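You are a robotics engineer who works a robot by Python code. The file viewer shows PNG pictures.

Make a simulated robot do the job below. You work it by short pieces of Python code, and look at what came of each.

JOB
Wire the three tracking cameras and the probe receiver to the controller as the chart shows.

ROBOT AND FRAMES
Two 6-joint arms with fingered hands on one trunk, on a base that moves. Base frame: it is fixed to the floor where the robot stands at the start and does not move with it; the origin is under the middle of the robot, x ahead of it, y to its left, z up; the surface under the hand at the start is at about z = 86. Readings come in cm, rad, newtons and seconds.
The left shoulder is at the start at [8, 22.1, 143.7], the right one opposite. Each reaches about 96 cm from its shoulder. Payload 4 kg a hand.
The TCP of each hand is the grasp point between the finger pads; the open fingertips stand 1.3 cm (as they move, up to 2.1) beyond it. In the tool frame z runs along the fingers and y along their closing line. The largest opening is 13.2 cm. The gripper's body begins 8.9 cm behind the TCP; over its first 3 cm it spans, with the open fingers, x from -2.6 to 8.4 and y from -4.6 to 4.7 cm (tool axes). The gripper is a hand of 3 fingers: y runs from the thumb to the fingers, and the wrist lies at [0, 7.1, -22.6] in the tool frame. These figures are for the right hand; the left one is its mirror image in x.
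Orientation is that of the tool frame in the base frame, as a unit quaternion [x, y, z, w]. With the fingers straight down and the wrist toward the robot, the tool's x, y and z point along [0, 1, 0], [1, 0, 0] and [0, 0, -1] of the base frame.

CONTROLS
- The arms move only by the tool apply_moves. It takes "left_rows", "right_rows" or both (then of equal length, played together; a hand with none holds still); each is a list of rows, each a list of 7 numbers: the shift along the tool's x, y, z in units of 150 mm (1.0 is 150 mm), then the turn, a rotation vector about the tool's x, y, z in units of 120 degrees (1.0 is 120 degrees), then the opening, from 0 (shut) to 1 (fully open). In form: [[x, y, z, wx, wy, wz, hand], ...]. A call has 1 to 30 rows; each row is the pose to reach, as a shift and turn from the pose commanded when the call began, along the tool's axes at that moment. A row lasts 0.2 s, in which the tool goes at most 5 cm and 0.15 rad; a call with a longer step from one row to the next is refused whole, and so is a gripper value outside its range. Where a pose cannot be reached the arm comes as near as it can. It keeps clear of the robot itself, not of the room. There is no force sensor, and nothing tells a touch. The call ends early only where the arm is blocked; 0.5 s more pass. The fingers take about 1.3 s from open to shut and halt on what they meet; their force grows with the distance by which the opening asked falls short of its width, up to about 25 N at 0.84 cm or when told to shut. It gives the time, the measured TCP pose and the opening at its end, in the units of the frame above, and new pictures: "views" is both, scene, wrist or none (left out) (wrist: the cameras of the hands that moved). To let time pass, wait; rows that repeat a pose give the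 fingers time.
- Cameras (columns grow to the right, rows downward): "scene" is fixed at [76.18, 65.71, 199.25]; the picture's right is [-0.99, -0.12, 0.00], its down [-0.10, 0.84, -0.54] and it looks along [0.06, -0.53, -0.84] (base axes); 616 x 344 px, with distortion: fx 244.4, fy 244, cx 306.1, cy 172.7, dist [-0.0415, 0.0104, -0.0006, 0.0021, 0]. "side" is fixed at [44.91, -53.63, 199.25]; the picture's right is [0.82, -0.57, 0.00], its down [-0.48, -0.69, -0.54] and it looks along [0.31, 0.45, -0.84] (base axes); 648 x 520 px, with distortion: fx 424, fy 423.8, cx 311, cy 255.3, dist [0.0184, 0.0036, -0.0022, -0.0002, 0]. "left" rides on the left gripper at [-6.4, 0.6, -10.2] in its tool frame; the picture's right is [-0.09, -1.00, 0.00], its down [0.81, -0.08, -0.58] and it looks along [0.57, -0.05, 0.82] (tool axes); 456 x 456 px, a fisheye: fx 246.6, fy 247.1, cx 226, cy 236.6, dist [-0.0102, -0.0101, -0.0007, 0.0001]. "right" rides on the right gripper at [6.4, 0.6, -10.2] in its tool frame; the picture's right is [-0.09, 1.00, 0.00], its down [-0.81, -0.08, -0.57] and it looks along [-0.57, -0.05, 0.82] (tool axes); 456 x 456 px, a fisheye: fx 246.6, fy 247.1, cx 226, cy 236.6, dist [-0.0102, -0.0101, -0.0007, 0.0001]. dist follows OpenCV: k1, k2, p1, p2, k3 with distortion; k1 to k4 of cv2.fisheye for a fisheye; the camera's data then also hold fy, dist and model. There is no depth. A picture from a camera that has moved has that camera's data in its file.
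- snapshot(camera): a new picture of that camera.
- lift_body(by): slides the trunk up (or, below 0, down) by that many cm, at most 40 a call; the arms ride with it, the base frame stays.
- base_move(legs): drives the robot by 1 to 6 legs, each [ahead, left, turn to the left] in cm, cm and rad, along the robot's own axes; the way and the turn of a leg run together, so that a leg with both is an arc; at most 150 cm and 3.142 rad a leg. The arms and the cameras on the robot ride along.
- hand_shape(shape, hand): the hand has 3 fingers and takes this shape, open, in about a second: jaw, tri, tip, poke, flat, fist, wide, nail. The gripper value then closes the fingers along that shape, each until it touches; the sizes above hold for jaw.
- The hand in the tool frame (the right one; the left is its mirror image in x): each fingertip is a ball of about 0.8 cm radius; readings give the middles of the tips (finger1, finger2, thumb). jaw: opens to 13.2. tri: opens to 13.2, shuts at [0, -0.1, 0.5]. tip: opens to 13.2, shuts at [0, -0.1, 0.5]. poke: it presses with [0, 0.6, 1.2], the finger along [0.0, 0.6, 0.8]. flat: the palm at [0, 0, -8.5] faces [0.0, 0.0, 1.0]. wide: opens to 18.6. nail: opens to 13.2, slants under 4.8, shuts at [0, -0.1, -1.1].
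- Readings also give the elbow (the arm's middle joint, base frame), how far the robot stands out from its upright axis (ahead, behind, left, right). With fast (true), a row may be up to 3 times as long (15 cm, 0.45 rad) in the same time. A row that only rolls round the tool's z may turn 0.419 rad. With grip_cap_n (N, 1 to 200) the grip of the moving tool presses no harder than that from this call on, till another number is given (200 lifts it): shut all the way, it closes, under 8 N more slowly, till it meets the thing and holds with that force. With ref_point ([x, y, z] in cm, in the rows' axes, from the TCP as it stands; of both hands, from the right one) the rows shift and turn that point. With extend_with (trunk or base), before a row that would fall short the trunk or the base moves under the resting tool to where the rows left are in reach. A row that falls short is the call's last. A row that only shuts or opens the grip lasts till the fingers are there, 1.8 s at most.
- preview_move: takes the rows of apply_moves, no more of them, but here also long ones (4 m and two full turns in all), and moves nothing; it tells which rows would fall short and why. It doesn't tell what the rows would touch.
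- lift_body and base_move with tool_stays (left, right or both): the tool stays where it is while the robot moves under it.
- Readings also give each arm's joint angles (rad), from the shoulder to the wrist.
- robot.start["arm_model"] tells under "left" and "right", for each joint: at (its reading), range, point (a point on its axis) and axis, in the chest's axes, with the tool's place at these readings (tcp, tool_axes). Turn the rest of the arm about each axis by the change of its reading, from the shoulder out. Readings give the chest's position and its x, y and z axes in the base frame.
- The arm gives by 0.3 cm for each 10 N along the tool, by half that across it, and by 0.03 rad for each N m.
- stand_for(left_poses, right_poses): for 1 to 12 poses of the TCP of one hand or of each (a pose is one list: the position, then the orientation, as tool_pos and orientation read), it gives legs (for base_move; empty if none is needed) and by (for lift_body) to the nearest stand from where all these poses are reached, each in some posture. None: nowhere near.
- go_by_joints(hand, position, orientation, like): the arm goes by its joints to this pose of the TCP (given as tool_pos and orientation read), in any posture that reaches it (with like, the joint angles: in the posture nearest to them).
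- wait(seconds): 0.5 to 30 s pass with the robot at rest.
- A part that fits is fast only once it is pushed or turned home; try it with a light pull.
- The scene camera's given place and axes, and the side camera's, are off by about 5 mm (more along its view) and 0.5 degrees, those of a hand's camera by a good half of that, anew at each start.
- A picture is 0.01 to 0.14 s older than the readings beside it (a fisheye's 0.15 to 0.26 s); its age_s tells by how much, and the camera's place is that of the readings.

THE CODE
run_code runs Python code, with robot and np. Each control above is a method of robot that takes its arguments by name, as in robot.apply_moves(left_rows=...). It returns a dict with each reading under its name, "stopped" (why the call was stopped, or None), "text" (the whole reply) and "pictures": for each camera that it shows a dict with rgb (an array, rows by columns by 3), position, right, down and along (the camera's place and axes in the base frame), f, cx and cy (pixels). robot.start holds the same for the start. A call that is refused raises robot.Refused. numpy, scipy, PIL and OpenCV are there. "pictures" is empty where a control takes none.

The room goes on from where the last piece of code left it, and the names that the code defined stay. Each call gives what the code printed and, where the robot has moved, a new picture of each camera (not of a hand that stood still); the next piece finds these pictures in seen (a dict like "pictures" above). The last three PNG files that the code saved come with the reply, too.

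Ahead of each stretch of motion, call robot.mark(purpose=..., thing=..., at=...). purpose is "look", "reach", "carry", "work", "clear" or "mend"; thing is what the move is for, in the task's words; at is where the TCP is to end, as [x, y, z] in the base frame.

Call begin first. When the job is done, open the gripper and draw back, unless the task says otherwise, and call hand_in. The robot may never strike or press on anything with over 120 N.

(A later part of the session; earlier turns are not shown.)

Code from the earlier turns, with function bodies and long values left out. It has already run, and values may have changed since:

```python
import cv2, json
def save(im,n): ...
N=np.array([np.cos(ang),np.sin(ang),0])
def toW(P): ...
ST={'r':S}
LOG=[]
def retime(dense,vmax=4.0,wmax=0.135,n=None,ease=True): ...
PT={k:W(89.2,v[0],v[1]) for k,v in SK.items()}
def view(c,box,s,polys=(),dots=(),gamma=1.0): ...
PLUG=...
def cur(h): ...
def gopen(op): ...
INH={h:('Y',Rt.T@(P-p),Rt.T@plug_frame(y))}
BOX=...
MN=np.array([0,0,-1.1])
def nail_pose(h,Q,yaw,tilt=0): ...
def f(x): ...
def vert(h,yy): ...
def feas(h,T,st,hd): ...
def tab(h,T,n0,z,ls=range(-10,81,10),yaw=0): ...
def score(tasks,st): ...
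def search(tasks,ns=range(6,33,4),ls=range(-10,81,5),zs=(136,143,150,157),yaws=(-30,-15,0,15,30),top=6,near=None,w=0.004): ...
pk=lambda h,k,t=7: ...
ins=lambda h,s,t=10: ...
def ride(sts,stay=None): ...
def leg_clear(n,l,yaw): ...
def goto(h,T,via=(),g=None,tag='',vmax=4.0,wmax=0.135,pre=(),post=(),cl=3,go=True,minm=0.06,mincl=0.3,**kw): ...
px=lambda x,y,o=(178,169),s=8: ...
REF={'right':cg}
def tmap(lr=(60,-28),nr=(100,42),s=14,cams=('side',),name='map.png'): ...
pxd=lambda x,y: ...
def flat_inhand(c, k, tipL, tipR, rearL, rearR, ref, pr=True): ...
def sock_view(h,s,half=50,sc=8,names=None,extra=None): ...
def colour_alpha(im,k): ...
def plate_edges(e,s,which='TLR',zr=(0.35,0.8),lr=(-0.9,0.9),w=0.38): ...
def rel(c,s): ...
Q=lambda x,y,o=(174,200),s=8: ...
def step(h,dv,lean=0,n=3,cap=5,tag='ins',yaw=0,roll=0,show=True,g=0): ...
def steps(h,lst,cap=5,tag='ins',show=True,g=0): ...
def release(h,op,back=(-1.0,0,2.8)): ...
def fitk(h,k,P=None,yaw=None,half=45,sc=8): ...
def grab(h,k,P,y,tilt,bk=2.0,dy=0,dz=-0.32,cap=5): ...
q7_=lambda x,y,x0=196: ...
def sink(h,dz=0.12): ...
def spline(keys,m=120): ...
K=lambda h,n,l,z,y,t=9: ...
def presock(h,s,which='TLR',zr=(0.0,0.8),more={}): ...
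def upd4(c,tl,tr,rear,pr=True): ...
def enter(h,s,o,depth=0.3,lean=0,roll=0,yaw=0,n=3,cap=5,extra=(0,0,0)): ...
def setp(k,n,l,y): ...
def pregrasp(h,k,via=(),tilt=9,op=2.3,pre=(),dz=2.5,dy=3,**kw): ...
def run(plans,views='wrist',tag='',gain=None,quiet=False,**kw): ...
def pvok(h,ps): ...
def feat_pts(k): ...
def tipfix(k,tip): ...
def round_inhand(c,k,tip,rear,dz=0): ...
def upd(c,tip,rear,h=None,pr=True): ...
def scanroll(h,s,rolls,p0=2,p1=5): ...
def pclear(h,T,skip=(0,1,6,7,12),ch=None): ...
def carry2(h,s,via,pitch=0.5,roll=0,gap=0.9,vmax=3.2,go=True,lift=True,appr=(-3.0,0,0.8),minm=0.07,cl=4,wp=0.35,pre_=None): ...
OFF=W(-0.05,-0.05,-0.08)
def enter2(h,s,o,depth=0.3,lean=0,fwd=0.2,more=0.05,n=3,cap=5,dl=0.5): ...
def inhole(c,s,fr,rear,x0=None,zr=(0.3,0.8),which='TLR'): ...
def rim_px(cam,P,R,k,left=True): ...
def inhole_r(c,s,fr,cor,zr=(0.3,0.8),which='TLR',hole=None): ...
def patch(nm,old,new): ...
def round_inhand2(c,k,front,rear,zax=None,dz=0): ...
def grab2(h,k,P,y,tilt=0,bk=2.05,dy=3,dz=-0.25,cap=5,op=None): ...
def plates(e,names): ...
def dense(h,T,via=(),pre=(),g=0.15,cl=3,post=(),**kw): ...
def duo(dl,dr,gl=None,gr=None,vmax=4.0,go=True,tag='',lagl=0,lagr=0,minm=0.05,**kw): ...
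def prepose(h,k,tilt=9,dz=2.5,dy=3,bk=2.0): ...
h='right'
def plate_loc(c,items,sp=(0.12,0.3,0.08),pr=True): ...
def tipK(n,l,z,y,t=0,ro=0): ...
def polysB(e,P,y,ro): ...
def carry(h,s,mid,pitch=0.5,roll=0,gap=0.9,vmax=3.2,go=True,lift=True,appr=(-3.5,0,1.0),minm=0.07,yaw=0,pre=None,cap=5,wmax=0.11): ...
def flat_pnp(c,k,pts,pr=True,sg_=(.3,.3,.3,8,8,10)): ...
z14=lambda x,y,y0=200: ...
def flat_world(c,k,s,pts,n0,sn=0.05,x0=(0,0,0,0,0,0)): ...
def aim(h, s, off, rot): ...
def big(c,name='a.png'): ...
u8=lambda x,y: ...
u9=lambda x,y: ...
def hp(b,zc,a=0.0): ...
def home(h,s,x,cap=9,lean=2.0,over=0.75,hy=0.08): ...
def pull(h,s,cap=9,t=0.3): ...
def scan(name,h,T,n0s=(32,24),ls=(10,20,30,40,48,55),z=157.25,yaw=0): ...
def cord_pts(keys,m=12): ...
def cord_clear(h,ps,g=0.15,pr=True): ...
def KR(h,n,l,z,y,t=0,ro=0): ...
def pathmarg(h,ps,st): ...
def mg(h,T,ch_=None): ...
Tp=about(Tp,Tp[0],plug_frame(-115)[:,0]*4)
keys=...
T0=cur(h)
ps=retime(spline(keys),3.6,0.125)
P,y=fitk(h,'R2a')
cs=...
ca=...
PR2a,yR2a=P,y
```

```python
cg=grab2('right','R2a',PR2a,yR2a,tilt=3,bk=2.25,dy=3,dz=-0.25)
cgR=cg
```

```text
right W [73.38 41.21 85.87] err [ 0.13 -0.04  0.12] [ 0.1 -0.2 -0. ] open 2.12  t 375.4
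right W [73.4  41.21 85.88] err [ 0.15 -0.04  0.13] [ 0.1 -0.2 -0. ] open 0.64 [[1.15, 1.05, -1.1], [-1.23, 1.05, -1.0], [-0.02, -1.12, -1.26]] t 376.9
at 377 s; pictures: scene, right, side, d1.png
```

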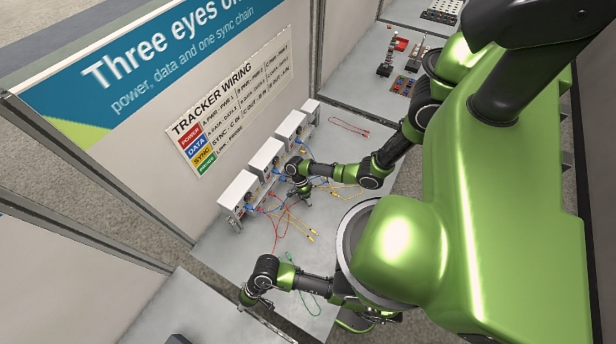

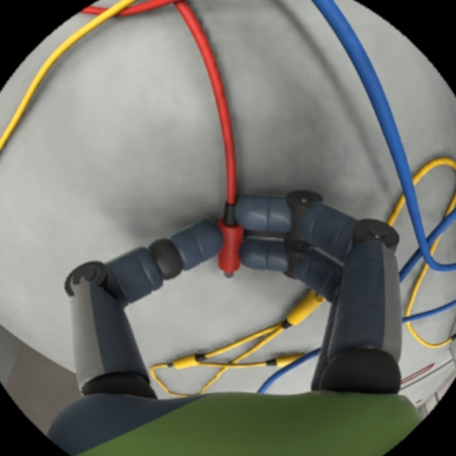

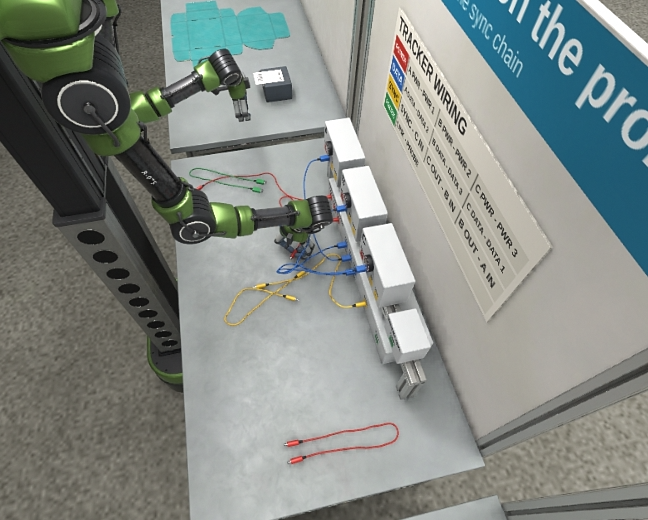

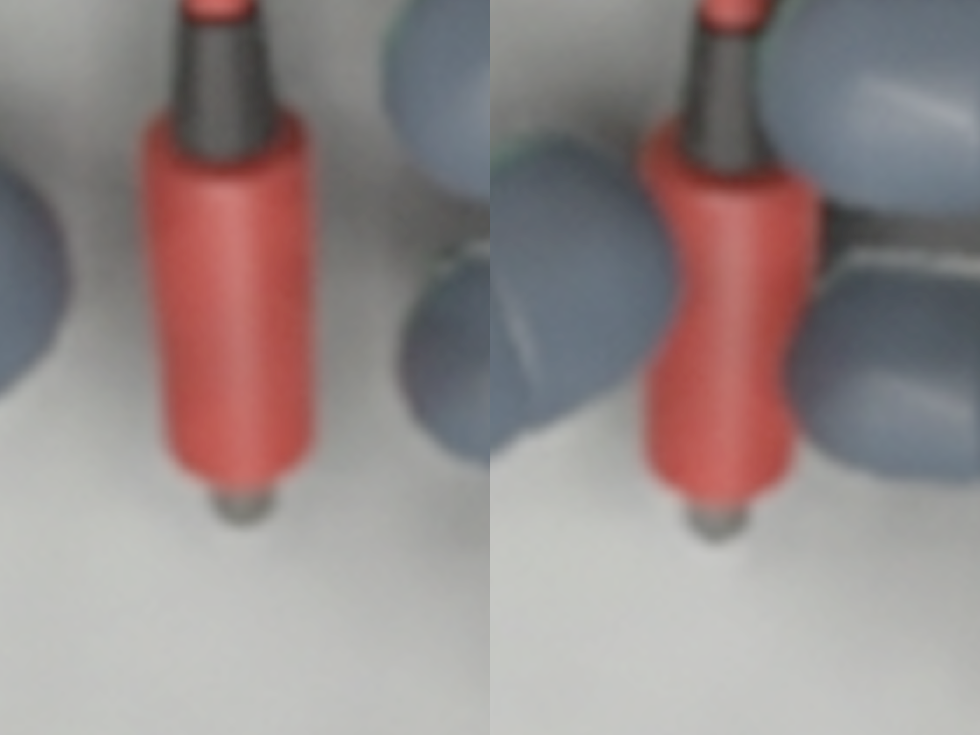

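```python
INH['right']=round_inhand2(cg,'R',q7_(718,503),q7_(731,178))
g2=REF['left']; print('R2b grasp',toW(g2['meas'][0]).round(2),'est',toW(g2['est'][0]).round(2)); round_inhand2(g2,'R',q7_(770,546),q7_(790,203))
for x in [x for x in LOG if x.get('tag') in('shut','down') and 'meas' in x][-14:]: print(x['name'],x['tag'],toW(x['meas'][0]).round(2),'cmd z',toW(x['est'][0])[2].round(2),'tilt',np.degrees(np.arccos(-x['meas'][1][2,2])).round(1))
# apparent width gives the depth
for x,(a,b) in ((cg,((641,400),(815,215))),):
    pass
save(np.hstack([view(x,(196,200,266,305),7,gamma=0.6) for x in (cg,g2)]),'d1.png')
```

```text
len 2.78 mid [-0.79 -0.04 -0.79] front [-2.14 -0.2  -0.72] dir [-0.992 -0.119  0.047]
R2b grasp [83.58 45.49 85.76] est [83.64 45.3  85.69]
len 2.75 mid [ 0.67 -0.18 -0.95] front [ 2.03 -0.28 -0.96] dir [ 0.998 -0.069 -0.003]
left down [68.27 42.24 85.87] cmd z 85.67 tilt 3.9
left shut [68.25 42.24 85.85] cmd z 85.67 tilt 3.9
left down [84.1 45.8 85.7] cmd z 85.52 tilt 0.2
left shut [84.   45.61 85.79] cmd z 85.52 tilt 0.2
left down [83.57 45.52 85.8 ] cmd z 85.69 tilt 0.2
left shut [83.58 45.49 85.76] cmd z 85.69 tilt 0.2
right down [81.84 -5.49 85.97] cmd z 85.85 tilt 10.3
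right shut [81.79 -5.36 85.92] cmd z 85.85 tilt 10.2
right shut [81.66 -5.23 85.92] cmd z 85.9 tilt 10.2
right down [80.61 -0.51 85.99] cmd z 85.87 tilt 10.0
right shut [80.6  -0.5  85.98] cmd z 85.87 tilt 10.0
right shut [75.79 17.99 85.89] cmd z 85.87 tilt 10.1
right down [73.38 41.21 85.87] cmd z 85.75 tilt 2.8
right shut [73.4  41.21 85.88] cmd z 85.75 tilt 2.8
at 377 s; pictures: d1.png
```

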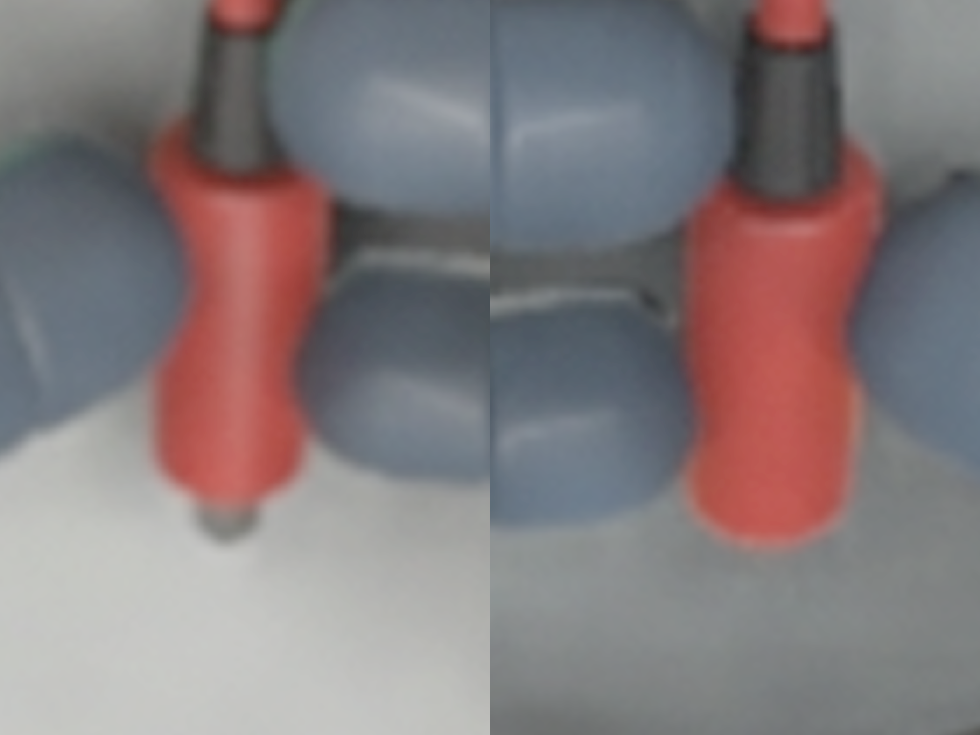

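```python
import inspect, time
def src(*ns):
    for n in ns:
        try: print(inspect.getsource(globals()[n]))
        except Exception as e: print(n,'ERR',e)
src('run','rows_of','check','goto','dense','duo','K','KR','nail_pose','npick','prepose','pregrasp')
```

```text
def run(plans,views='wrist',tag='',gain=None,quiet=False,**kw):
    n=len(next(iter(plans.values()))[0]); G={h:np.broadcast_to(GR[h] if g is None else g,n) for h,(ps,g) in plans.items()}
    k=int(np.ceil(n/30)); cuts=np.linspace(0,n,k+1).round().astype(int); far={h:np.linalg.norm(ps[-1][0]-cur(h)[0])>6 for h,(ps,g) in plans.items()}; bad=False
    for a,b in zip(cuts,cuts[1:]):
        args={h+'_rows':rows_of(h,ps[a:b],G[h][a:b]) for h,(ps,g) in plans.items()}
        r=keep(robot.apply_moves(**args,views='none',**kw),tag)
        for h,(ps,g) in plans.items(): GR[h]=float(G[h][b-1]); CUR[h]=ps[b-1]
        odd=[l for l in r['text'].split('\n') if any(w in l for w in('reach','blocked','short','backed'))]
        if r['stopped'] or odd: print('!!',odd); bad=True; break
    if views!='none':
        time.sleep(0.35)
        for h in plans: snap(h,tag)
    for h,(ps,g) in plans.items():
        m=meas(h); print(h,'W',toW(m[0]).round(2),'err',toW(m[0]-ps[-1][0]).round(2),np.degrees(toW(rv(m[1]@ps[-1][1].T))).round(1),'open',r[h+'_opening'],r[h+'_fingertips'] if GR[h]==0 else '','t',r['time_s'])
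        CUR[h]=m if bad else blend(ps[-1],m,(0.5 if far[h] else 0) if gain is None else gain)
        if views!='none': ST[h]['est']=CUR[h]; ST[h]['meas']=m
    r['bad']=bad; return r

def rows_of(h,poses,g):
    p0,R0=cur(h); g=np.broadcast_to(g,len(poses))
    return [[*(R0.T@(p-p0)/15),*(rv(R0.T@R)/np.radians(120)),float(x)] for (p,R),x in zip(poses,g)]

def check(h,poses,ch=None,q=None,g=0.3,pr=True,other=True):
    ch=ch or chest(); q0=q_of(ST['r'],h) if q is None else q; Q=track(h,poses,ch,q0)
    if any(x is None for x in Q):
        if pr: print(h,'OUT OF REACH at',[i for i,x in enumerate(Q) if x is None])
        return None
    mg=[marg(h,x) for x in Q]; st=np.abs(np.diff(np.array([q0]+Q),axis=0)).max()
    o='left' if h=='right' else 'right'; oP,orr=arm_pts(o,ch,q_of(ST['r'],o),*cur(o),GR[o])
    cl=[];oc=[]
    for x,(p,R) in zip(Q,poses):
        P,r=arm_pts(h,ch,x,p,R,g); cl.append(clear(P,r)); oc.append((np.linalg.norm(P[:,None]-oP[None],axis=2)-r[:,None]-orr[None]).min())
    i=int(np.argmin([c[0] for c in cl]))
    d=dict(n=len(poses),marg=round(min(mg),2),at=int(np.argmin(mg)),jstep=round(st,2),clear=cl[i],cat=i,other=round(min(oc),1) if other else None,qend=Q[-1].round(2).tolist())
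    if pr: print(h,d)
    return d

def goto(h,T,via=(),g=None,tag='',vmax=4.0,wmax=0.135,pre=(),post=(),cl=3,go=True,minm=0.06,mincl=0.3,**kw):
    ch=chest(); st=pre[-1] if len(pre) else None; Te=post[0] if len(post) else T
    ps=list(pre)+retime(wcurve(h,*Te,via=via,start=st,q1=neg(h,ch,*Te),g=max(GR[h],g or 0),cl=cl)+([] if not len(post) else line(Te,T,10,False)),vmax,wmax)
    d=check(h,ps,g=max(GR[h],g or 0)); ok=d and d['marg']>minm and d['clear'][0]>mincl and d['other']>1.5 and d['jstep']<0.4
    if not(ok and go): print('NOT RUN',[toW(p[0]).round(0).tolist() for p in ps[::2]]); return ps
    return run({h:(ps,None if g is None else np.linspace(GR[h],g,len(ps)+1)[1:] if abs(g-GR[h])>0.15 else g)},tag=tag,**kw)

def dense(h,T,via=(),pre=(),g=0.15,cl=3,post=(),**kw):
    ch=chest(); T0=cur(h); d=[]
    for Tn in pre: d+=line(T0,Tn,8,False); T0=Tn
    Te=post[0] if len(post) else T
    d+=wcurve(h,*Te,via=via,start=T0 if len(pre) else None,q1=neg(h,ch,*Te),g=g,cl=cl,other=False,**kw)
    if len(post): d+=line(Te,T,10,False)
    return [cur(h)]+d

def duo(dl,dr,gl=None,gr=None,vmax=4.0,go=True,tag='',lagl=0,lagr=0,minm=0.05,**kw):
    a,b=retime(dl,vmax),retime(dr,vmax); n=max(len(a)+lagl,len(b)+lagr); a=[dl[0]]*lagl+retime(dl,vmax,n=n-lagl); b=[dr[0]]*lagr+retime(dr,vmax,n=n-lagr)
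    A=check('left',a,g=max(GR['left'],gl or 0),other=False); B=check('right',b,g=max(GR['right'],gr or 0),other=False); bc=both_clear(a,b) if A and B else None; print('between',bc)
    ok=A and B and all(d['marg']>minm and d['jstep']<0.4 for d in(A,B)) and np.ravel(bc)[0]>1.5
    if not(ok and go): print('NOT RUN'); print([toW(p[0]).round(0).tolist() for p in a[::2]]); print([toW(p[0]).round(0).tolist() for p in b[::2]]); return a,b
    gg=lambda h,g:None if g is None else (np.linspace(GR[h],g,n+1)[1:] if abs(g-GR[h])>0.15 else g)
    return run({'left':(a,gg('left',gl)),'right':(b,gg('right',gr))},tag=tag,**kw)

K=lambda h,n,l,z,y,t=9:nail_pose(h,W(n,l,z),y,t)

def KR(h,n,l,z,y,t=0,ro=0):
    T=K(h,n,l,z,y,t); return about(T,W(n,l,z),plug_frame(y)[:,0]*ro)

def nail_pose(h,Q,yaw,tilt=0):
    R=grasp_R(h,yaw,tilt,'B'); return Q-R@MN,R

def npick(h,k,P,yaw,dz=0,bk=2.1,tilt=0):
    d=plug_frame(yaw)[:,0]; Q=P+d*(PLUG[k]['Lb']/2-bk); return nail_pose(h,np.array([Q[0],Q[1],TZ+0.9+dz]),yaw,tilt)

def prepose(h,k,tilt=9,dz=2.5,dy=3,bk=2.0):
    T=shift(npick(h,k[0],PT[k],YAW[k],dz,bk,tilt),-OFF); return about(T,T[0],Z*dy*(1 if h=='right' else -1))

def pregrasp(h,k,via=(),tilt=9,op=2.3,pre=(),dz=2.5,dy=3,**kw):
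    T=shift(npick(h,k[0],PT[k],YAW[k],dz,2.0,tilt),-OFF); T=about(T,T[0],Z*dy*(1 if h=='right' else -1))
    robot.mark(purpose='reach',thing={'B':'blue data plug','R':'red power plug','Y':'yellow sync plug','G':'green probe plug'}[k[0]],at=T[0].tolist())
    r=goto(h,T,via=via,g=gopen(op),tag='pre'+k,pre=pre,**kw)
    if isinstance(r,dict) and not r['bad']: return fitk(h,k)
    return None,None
at 377 s; pictures: none, as the robot has not moved
```

```python
tmap((95,-28),(100,36),15,cams=('side',),name='map.png')
tmap((95,-28),(100,36),15,cams=('scene',),name='map2.png')
c=ST['right']; save(np.hstack([view(c,(0,0,456,456),2,gamma=0.7), np.pad(view(c,(196,200,266,305),8,gamma=0.6),((0,72),(0,0),(0,0)))]),'a.png')
```

```text
at 377 s; pictures: map.png, map2.png, a.png
```

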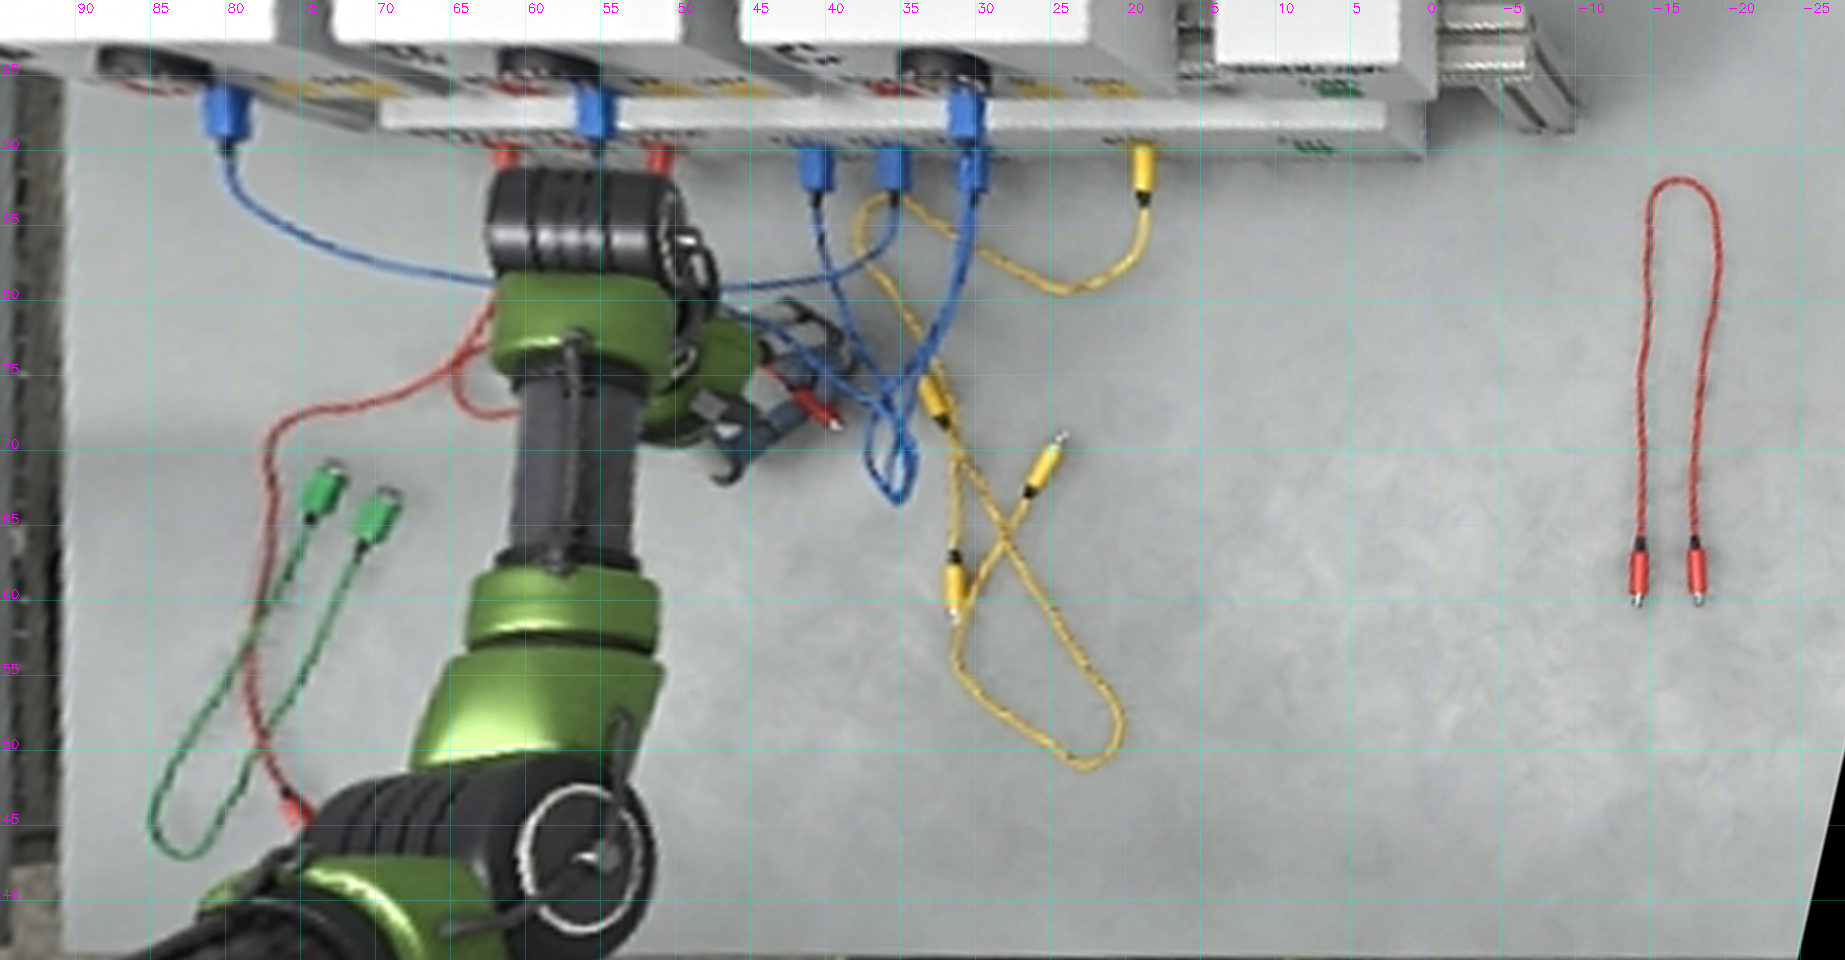

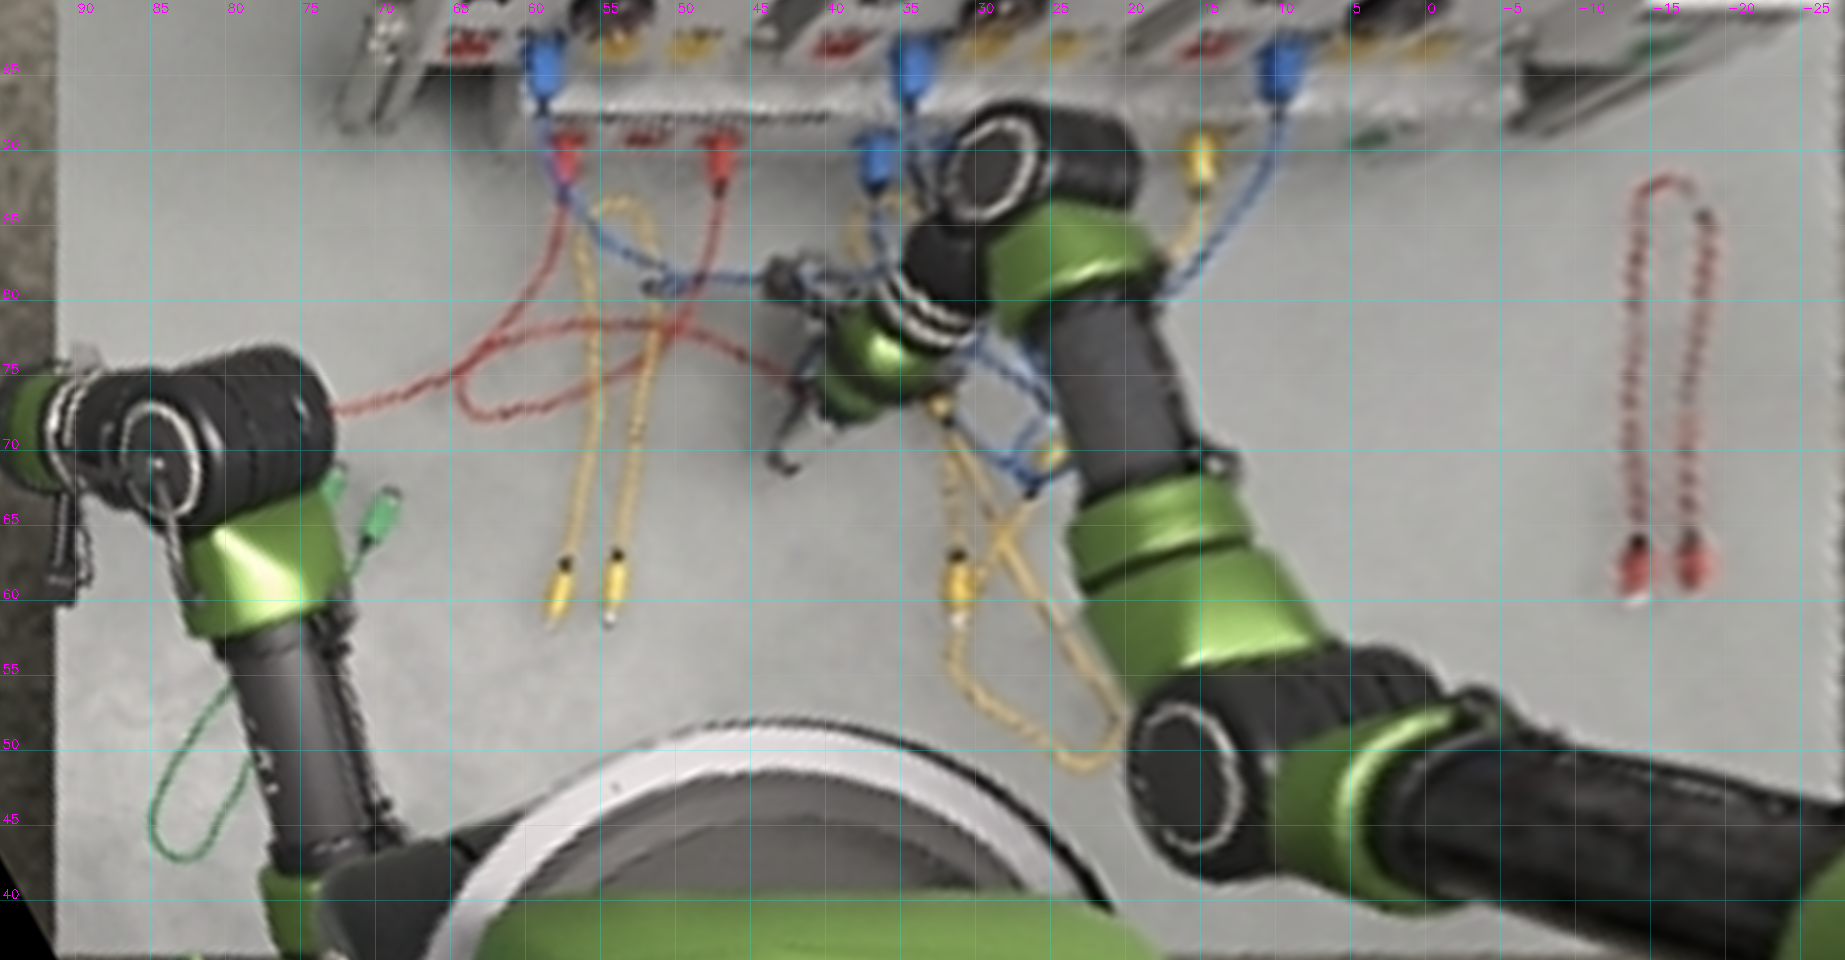

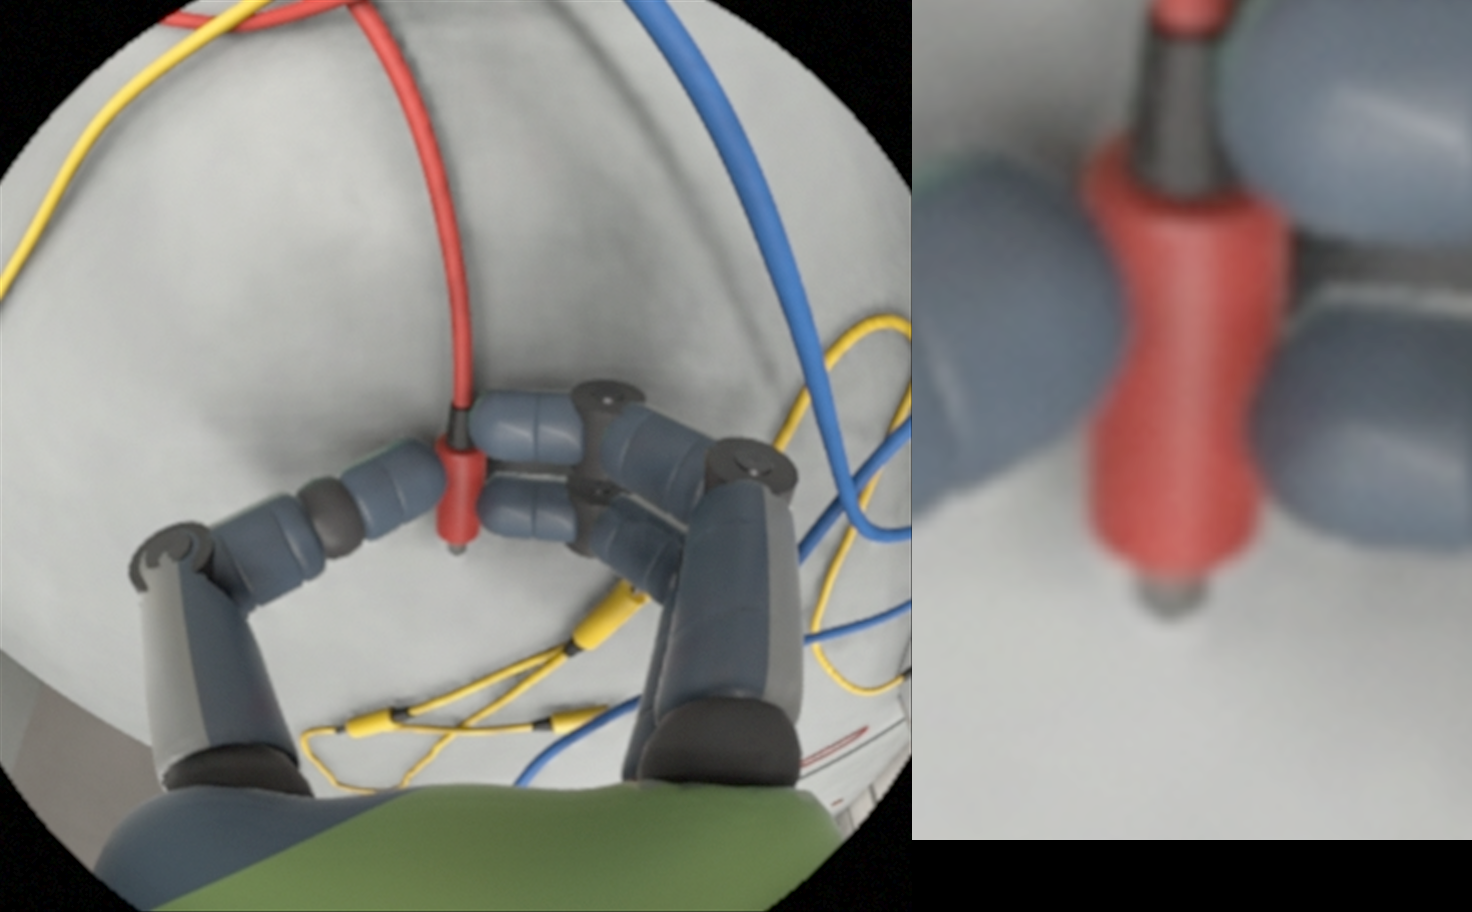

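```python
idx=[(i,c['name'],c.get('tag'),toW(c['tool'][0]).round(1).tolist()) for i,c in enumerate(LOG) if c.get('tag')=='shut' and 'tool' in c]
for x in idx: print(x)
print(len(LOG)); print(OFF, toW(OFF), MN)
```

```text
(119, 'right', 'shut', [77.6, 11.4, 85.8])
(132, 'right', 'shut', [95.3, -18.5, 86.2])
(135, 'right', 'shut', [95.9, -20.4, 85.9])
(150, 'right', 'shut', [67.4, -1.6, 86.1])
(157, 'right', 'shut', [49.4, 70.3, 85.9])
(168, 'left', 'shut', [68.3, 42.1, 85.9])
(174, 'left', 'shut', [84.1, 45.6, 85.8])
(180, 'left', 'shut', [83.6, 45.4, 85.7])
(204, 'right', 'shut', [81.9, -5.4, 86.0])
(205, 'right', 'shut', [81.8, -5.3, 85.9])
(224, 'right', 'shut', [80.7, -0.6, 86.1])
(244, 'right', 'shut', [75.9, 17.9, 86.0])
(254, 'right', 'shut', [73.4, 41.2, 85.9])
257
[-0.06524913 -0.0272498  -0.08      ] [-0.05 -0.05 -0.08] [ 0.   0.  -1.1]
at 377 s; pictures: none, as the robot has not moved
```

```python
ids=[119,150,157,158,174,180,254]
for i in ids: print(i,LOG[i]['name'],LOG[i].get('tag'),toW(LOG[i]['tool'][0]).round(2),LOG[i]['tips'].round(2).tolist())
save(np.hstack([view(LOG[i],(200,195,260,290),4,gamma=0.6) for i in ids]),'a.png')
for i in range(119,185): print(i,LOG[i]['name'][0],LOG[i].get('tag'),end=' | ')
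```

```text
119 right shut [77.59 11.43 85.77] [[1.15, 1.27, -1.08], [-1.2, 1.35, -1.11], [-0.04, -1.4, -1.28]]
150 right shut [67.36 -1.63 86.06] [[1.16, 1.01, -1.1], [-1.17, 1.29, -1.14], [0.06, -1.44, -1.15]]
157 right shut [49.36 70.33 85.9 ] [[1.13, 1.12, -1.08], [-1.14, 1.14, -0.9], [0.02, -1.19, -1.15]]
158 right press [49.28 70.35 85.96] [[1.26, 1.01, -1.08], [-1.24, 1.01, -1.03], [-0.02, -1.13, -1.27]]
174 left shut [84.08 45.58 85.8 ] [[-1.21, 1.12, -0.99], [1.18, 0.96, -0.99], [0.0, -1.38, -1.32]]
180 left shut [83.56 45.38 85.74] [[-1.13, 1.14, -1.13], [1.22, 1.13, -1.12], [0.01, -1.32, -1.33]]
254 right shut [73.44 41.24 85.91] [[1.15, 1.05, -1.1], [-1.23, 1.05, -1.0], [-0.02, -1.12, -1.26]]
119 r shut | 120 r lift | 121 s None | 122 r  | 123 s None | 124 l  | 125 r preD3 | 126 r ins | 127 r ins | 128 r ins | 129 r ins | 130 r preB3b | 131 r down | 132 r shut | 133 r aside | 134 r down | 135 r shut | 136 r preD2 | 137 l preD2 | 138 r ins | 139 r ins | 140 r ins | 141 s None | 142 s None | 143 r  | 144 l  | 145 s None | 146 r  | 147 l  | 148 r preB2b | 149 r down | 150 r shut | 151 r preD1 | 152 r ins | 153 r ins | 154 r ins | 155 r preR1b | 156 r down | 157 r shut | 158 r press | 159 r preP1 | 160 r ins | 161 r ins | 162 r ins | 163 r ins | 164 r  | 165 l preR2b | 166 r preR2b | 167 l down | 168 l shut | 169 l preP3 | 170 s None | 171 l preR2b | 172 l  | 173 l down | 174 l shut | 175 l seat | 176 l preP3 | 177 s None | 178 l preR2b | 179 l down | 180 l shut | 181 l seat | 182 l  | 183 l seat | 184 s None |
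at 377 s; pictures: a.png
```

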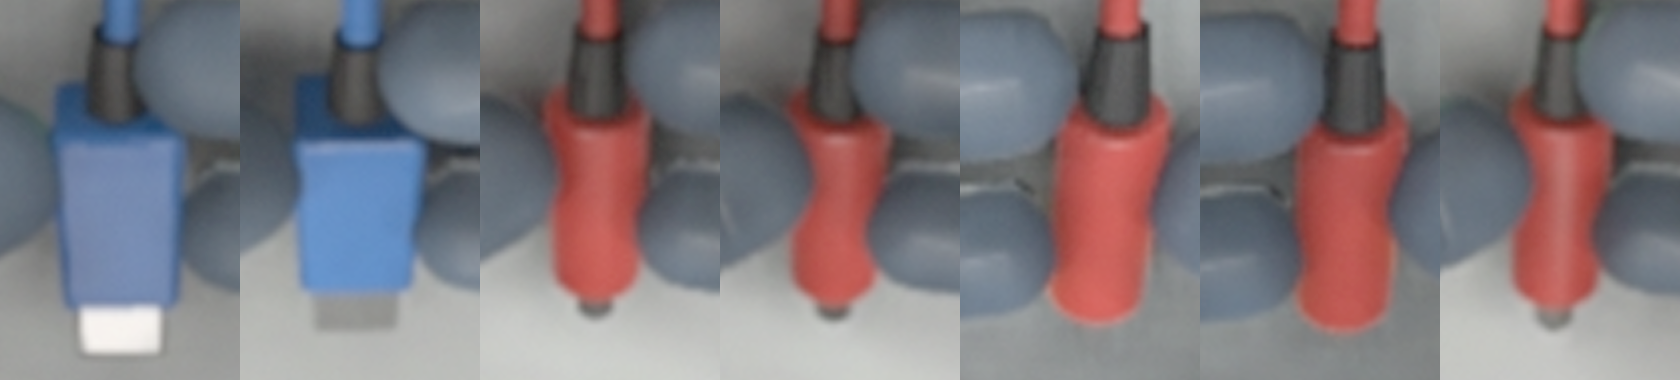

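```python
print(INH['right'][1].round(2),INH['right'][2].round(3)); print(INH.get('left'))
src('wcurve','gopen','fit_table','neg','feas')
print(BOX)
T=prepose('left','Y1a',tilt=3,dz=2.5,dy=2,bk=2.3)
ps=goto('left',T,g=gopen(1.9),go=False)
```

```text
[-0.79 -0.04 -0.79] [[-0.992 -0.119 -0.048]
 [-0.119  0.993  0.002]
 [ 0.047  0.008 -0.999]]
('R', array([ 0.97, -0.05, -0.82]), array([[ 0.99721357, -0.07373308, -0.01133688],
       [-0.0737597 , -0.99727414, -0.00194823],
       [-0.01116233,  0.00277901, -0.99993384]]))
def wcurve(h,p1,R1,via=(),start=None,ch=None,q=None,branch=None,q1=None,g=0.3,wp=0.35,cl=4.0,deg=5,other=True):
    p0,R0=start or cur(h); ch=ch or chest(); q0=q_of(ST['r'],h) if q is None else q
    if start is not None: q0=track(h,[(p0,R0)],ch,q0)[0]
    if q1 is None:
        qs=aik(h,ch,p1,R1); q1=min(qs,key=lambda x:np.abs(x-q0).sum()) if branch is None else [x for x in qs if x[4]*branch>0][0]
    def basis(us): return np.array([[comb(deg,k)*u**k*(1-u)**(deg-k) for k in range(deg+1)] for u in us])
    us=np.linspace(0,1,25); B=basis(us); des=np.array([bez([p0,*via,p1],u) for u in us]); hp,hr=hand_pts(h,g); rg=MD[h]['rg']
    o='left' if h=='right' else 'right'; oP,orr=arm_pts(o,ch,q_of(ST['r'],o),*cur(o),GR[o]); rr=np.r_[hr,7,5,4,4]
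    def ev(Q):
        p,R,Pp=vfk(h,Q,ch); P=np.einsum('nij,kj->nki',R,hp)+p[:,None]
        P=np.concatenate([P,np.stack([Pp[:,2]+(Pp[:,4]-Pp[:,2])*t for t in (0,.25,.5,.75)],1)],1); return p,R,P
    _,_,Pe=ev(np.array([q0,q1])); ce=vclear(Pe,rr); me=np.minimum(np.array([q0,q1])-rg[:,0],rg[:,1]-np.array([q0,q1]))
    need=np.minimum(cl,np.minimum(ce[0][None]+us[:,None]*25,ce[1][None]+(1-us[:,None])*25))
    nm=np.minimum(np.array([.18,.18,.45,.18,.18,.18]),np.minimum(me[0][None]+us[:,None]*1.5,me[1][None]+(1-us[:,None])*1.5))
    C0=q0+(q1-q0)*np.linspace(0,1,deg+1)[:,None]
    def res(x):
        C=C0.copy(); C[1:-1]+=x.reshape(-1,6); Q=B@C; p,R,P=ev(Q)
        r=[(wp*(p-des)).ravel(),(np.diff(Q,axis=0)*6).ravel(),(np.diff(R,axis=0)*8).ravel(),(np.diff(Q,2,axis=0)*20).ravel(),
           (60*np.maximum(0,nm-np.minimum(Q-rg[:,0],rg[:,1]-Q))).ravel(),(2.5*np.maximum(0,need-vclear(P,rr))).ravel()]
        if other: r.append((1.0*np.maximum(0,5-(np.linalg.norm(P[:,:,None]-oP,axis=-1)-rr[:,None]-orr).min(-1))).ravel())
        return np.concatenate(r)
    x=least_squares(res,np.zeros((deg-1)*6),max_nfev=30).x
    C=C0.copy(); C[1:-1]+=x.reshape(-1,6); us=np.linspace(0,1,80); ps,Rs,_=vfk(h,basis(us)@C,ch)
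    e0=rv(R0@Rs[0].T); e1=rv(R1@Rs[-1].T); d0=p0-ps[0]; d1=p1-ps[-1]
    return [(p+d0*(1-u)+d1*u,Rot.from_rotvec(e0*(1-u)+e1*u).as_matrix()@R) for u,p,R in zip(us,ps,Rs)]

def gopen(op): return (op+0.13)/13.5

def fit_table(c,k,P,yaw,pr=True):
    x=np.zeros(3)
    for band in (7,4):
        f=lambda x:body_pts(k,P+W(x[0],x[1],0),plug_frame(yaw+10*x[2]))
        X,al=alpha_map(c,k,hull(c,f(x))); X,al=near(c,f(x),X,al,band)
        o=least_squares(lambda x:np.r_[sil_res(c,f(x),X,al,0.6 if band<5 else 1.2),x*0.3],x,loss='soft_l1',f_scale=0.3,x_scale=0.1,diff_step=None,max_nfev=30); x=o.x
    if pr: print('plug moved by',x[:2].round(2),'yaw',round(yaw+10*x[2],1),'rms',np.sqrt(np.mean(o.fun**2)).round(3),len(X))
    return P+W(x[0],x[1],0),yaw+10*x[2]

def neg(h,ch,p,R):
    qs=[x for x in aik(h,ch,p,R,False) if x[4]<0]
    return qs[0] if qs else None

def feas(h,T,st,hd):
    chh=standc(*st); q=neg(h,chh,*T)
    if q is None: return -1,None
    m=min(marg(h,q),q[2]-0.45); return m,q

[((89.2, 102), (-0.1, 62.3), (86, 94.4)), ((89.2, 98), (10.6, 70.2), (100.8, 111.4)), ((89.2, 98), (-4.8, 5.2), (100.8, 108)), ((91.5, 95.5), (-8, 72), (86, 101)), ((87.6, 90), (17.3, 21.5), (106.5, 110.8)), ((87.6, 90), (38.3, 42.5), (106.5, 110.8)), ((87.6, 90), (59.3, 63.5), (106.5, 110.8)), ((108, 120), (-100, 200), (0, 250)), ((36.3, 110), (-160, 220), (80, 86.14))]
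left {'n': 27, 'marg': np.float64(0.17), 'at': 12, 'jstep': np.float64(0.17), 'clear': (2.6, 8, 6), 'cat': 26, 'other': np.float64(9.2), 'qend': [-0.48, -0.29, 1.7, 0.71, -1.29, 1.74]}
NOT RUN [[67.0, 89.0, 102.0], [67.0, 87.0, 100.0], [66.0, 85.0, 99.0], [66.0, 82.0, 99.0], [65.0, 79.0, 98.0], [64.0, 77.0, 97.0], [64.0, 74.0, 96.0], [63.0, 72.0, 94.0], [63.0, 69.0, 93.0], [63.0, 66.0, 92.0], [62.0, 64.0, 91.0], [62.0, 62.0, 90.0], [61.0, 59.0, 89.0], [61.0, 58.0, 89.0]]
at 377 s; pictures: none, as the robot has not moved
```

```python
cord_clear('left',ps); l=pvok('left',ps)
if 'every row' in l:
    robot.mark(purpose='reach',thing='yellow sync plug',at=T[0].tolist())
    r=run({'left':(ps,gopen(1.9))},tag='preY1a')
    P,y=fitk('left','Y1a')
```

```text
{'B1': (18.8, 26, 20), 'B2': (20.8, 26, 15), 'B3': (9.7, 26, 20)} of 27
preview: every row is in reach
left W [60.51 58.24 88.59] err [-0.38  0.21  0.06] [-0.1 -0.3 -0.2] open 2.0  t 382.9
plug moved by [ 0.55 -0.28] yaw 165.9 rms 0.166 1117
crop origin 193 163 scale 8
at 383 s; pictures: scene, left, side, d1.png
```

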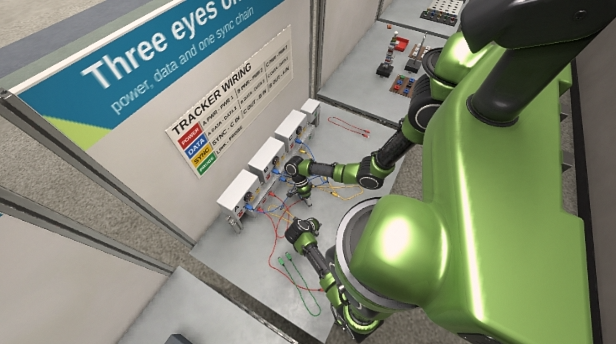

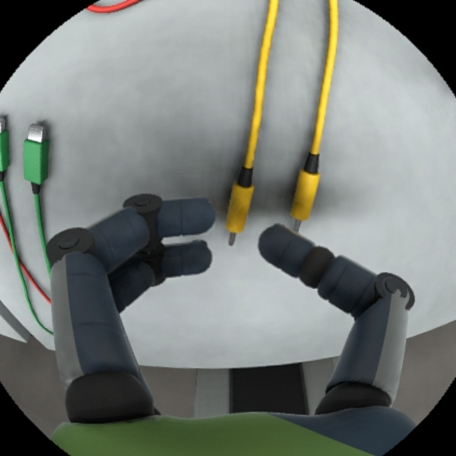

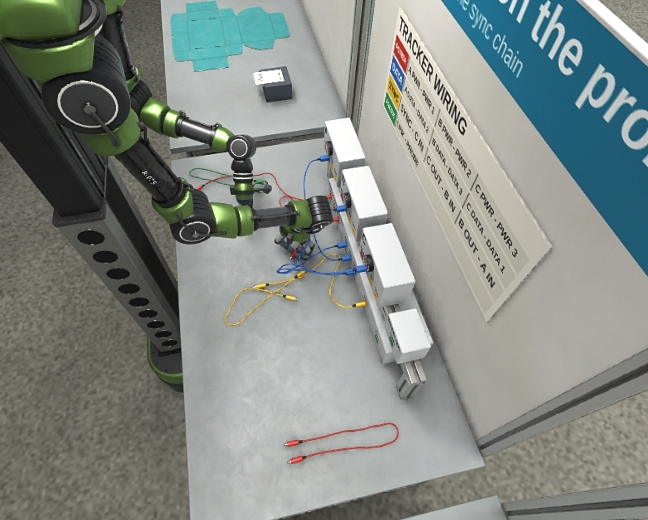

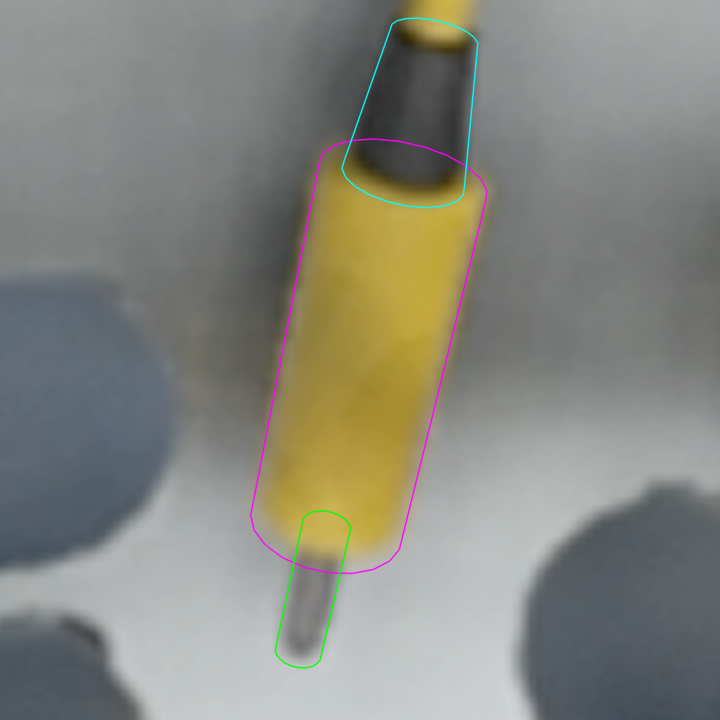

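```python
for i in range(0,119):
    c=LOG[i]
    if c['name'] in('left','right') and c.get('tag'): print(i,c['name'][0],c.get('tag'),toW(c['tool'][0]).round(1).tolist() if 'tool' in c else '',end=' | ')
print(); print(PLUG)
for i in range(185,257):
    c=LOG[i]
    if c['name'] in('left','right') and c.get('tag'): print(i,c['name'][0],c.get('tag'),end=' | ')
```

```text
1 r start [65.1, 20.2, 98.6] | 2 l start [47.0, 67.2, 98.7] | 5 r ready [65.6, 24.8, 98.1] | 6 l ready [39.4, 63.5, 101.1] | 7 r ready2 [65.6, 24.8, 98.1] | 9 r park [53.8, -10.1, 104.7] | 10 l park [39.4, 63.4, 101.1] | 13 l pre [42.1, 34.6, 104.7] | 16 r drove [63.9, -1.5, 104.8] | 17 l drove [70.2, 44.2, 104.6] | 19 l low [70.2, 44.4, 97.2] | 20 r low [64.0, -1.4, 97.3] | 21 l preY2b [81.0, 44.3, 90.0] | 22 l preY2b [81.0, 44.3, 90.0] | 23 l atY2b [81.7, 44.6, 87.8] | 24 l closed [81.4, 44.9, 87.7] | 25 l lifted [80.5, 44.8, 90.4] | 26 l lifted [80.5, 44.8, 90.4] | 27 r preSYNC [83.3, -3.2, 91.4] | 28 l preSYNC [83.7, 17.2, 91.3] | 32 r after_slip [83.3, -3.3, 91.4] | 33 l after_slip [83.7, 17.1, 91.2] | 35 l pre2 [79.7, 28.8, 90.1] | 36 l at2 [80.0, 28.2, 87.7] | 37 l closed2 [79.8, 28.3, 87.7] | 38 l lift2 [80.3, 26.8, 91.1] | 39 l preSYNC2 [84.8, 17.2, 91.2] | 41 l mouth [85.8, 17.2, 91.5] | 43 l push [87.1, 17.4, 91.5] | 46 r drop2 [83.3, -3.3, 91.4] | 47 l drop2 [87.1, 17.4, 91.6] | 49 l pre3 [84.8, 20.6, 90.1] | 50 l closed3 [85.5, 20.3, 87.6] | 52 l lift3 [85.0, 20.4, 89.0] | 54 l closed4 [85.1, 20.8, 87.6] | 56 l preSYNC4 [84.6, 17.1, 91.1] | 59 r drop4 [83.3, -3.3, 91.4] | 60 l drop4 [84.6, 17.0, 90.9] | 62 r preY3b [62.7, 27.7, 88.4] | 63 r nail_down [62.6, 27.7, 85.6] | 64 r nail_shut [62.6, 27.7, 85.6] | 66 r nail_press [62.7, 27.7, 85.7] | 67 r nail_lift [62.7, 27.8, 89.4] | 69 r preSYNC5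 [85.4, 17.4, 88.3] | 71 r enter [86.4, 17.6, 88.2] | 73 r enter2 [86.4, 17.6, 88.2] | 76 r enter2 [86.8, 17.6, 88.5] | 77 l enter2 [83.7, 38.1, 91.3] | 79 r enter3 [86.3, 17.3, 88.4] | 81 r level [86.2, 17.5, 88.8] | 85 r push [86.3, 17.4, 88.8] | 87 r push [86.9, 17.3, 89.1] | 88 l push [83.7, 38.1, 91.3] | 91 r push [86.4, 17.3, 88.8] | 93 r push [86.5, 17.3, 89.1] | 95 r push [86.9, 17.3, 89.8] | 97 r push [87.2, 17.3, 89.6] | 99 r pull [87.0, 17.3, 89.7] | 100 r pull [86.6, 17.5, 89.7] | 102 r x [86.4, 17.2, 89.7] | 103 l x [83.7, 38.1, 91.3] | 107 r rake0 [75.0, 6.0, 94.9] | 108 l rake0 [75.3, 23.8, 90.3] | 109 l rake1 [69.0, 23.0, 87.5] | 110 l rake2 [49.1, 20.8, 87.6] | 116 r preB1b [77.8, 11.3, 88.5] | 118 r down [77.6, 11.4, 85.8] | 
{'Y': {'w': 1.1, 't': 1.1, 'Lb': 2.8, 'pin': 1.2, 'pw': 0.35, 'pt': 0.35, 'round': True}, 'R': {'w': 1.13, 't': 1.13, 'Lb': 2.72, 'pin': 0.85, 'pw': 0.5, 'pt': 0.5, 'round': True}, 'B': {'w': 1.45, 't': 1.1, 'Lb': 2.7, 'pin': 1.08, 'pw': 1.15, 'pt': 0.8, 'round': False}, 'G': {'w': 1.5, 't': 0.9, 'Lb': 2.55, 'pin': 0.7, 'pw': 1.3, 'pt': 0.45, 'round': False}, 'S': {'w': 1.1, 't': 1.45, 'Lb': 2.7, 'pin': 1.08, 'pw': 0.8, 'pt': 1.15, 'round': False}}
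188 l preP3 | 189 l ins | 190 l ins | 191 l regrip | 192 l regrip | 193 l ins | 194 l ins | 195 l ins | 196 l ins | 201 l preB3a | 202 r preB3a | 203 r down | 204 r shut | 205 r shut | 207 r preADATA | 208 r ins | 209 r ins | 211 r ins | 212 r ins | 213 r ins | 216 r cord | 217 r cord | 218 r drag | 219 r drag | 222 r preB1a | 223 r down | 224 r shut | 225 r preBDATA | 226 r ins | 228 r fix | 229 r ins | 230 r ins | 231 r ins | 232 r ins | 233 r ins | 236 r preB2a | 237 r topple | 238 r topple | 240 r topple | 241 r topple | 242 r topple | 243 r topple | 244 r shut | 245 r preCDATA | 246 r ins | 247 r ins | 248 r ins | 252 r preR2a | 253 r down | 254 r shut |
at 383 s; pictures: none, as the robot has not moved
```

```python
ids=[63,64,66,67,69,71,76,79,81,85,87,91,93,95,97,99,100]
ims=[view(LOG[i],(200,195,260,300),4,gamma=0.6) for i in ids]
for im,i in zip(ims,ids): cv2.putText(im,str(i),(5,20),0,0.6,(255,0,0),2)
ims+=[np.zeros_like(ims[0])]*(24-len(ims))
save(np.vstack([np.hstack(ims[:8]),np.hstack(ims[8:16])]),'a.png')
for i in (64,66,67,69,95,97): print(i,toW(LOG[i]['tool'][0]).round(2),LOG[i]['tips'].round(2).tolist(),'lean %.1f'%np.degrees(np.arcsin(LOG[i]['tool'][1][:,2]@N)))
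for i in (167,168,173,174,175,179,180,181,182,183,188): print(i,LOG[i]['tag'],toW(LOG[i]['tool'][0]).round(2),LOG[i]['tips'].round(2).tolist(),toW(LOG[i]['tool'][1][:,2]).round(3))
ids=[167,168,173,174,175,179,180,181,182,183,188]
ims=[view(LOG[i],(205,195,250,300),4,gamma=0.6) for i in ids]
for im,i in zip(ims,ids): cv2.putText(im,str(i),(5,20),0,0.6,(255,0,0),2)
save(np.hstack(ims),'b.png')
```

```text
64 [62.59 27.68 85.6 ] [[1.21, 1.03, -1.06], [-1.24, 1.09, -1.16], [-0.03, -1.23, -1.31]] lean 0.0
66 [62.74 27.69 85.69] [[1.21, 1.03, -1.06], [-1.24, 1.09, -1.16], [0.0, -1.07, -1.25]] lean 0.1
67 [62.7  27.83 89.37] [[1.21, 0.97, -1.02], [-1.23, 1.05, -1.14], [-0.01, -1.22, -1.16]] lean 0.0
69 [85.39 17.44 88.33] [[1.18, 0.96, -1.14], [-1.23, 1.05, -1.14], [-0.01, -1.22, -1.16]] lean 13.0
95 [86.89 17.29 89.76] [[1.17, 0.9, -1.14], [-1.2, 1.03, -0.97], [-0.02, -0.98, -1.27]] lean 11.7
97 [87.22 17.31 89.57] [[1.17, 0.9, -1.14], [-1.21, 0.87, -0.96], [-0.02, -0.98, -1.27]] lean 12.4
167 down [68.28 42.09 85.89] [[-1.26, 1.76, -1.12], [1.22, 1.75, -1.03], [0.01, -1.92, -1.27]] [-0.031 -0.063 -0.998]
168 shut [68.25 42.09 85.87] [[-1.24, 1.11, -1.01], [1.19, 1.14, -1.02], [-0.01, -1.17, -1.22]] [-0.031 -0.063 -0.998]
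173 down [84.19 45.78 85.67] [[-1.17, 1.77, -1.15], [1.2, 1.75, -1.08], [-0.04, -1.75, -1.29]] [ 0.004 -0.    -1.   ]
174 shut [84.08 45.58 85.8 ] [[-1.21, 1.12, -0.99], [1.18, 0.96, -0.99], [0.0, -1.38, -1.32]] [ 0.004 -0.002 -1.   ]
175 seat [84.09 45.66 85.56] [[-1.21, 1.15, -1.15], [1.2, 1.11, -1.12], [-0.04, -1.31, -1.33]] [ 0.002 -0.    -1.   ]
179 down [83.55 45.41 85.79] [[-1.17, 1.8, -1.11], [1.24, 1.82, -1.07], [0.03, -1.82, -1.33]] [ 0.     0.004 -1.   ]
180 shut [83.56 45.38 85.74] [[-1.13, 1.14, -1.13], [1.22, 1.13, -1.12], [0.01, -1.32, -1.33]] [-0.002  0.004 -1.   ]
181 seat [83.62 45.33 86.17] [[-1.13, 1.14, -1.13], [1.22, 1.13, -1.12], [0.07, -1.26, -1.22]] [-0.004  0.004 -1.   ]
182  [83.62 45.33 86.17] [[-1.13, 1.14, -1.13], [1.22, 1.13, -1.12], [0.07, -1.26, -1.22]] [-0.004  0.004 -1.   ]
183 seat [83.26 45.72 88.8 ] [[-1.13, 1.14, -1.13], [1.22, 1.13, -1.12], [0.07, -1.26, -1.22]] [-0.004  0.004 -1.   ]
188 preP3 [85.89 48.31 88.91] [[-1.26, 1.17, -0.95], [1.22, 1.22, -1.09], [-0.03, -1.31, -1.32]] [ 0.126 -0.119 -0.985]
at 383 s; pictures: a.png, b.png
```

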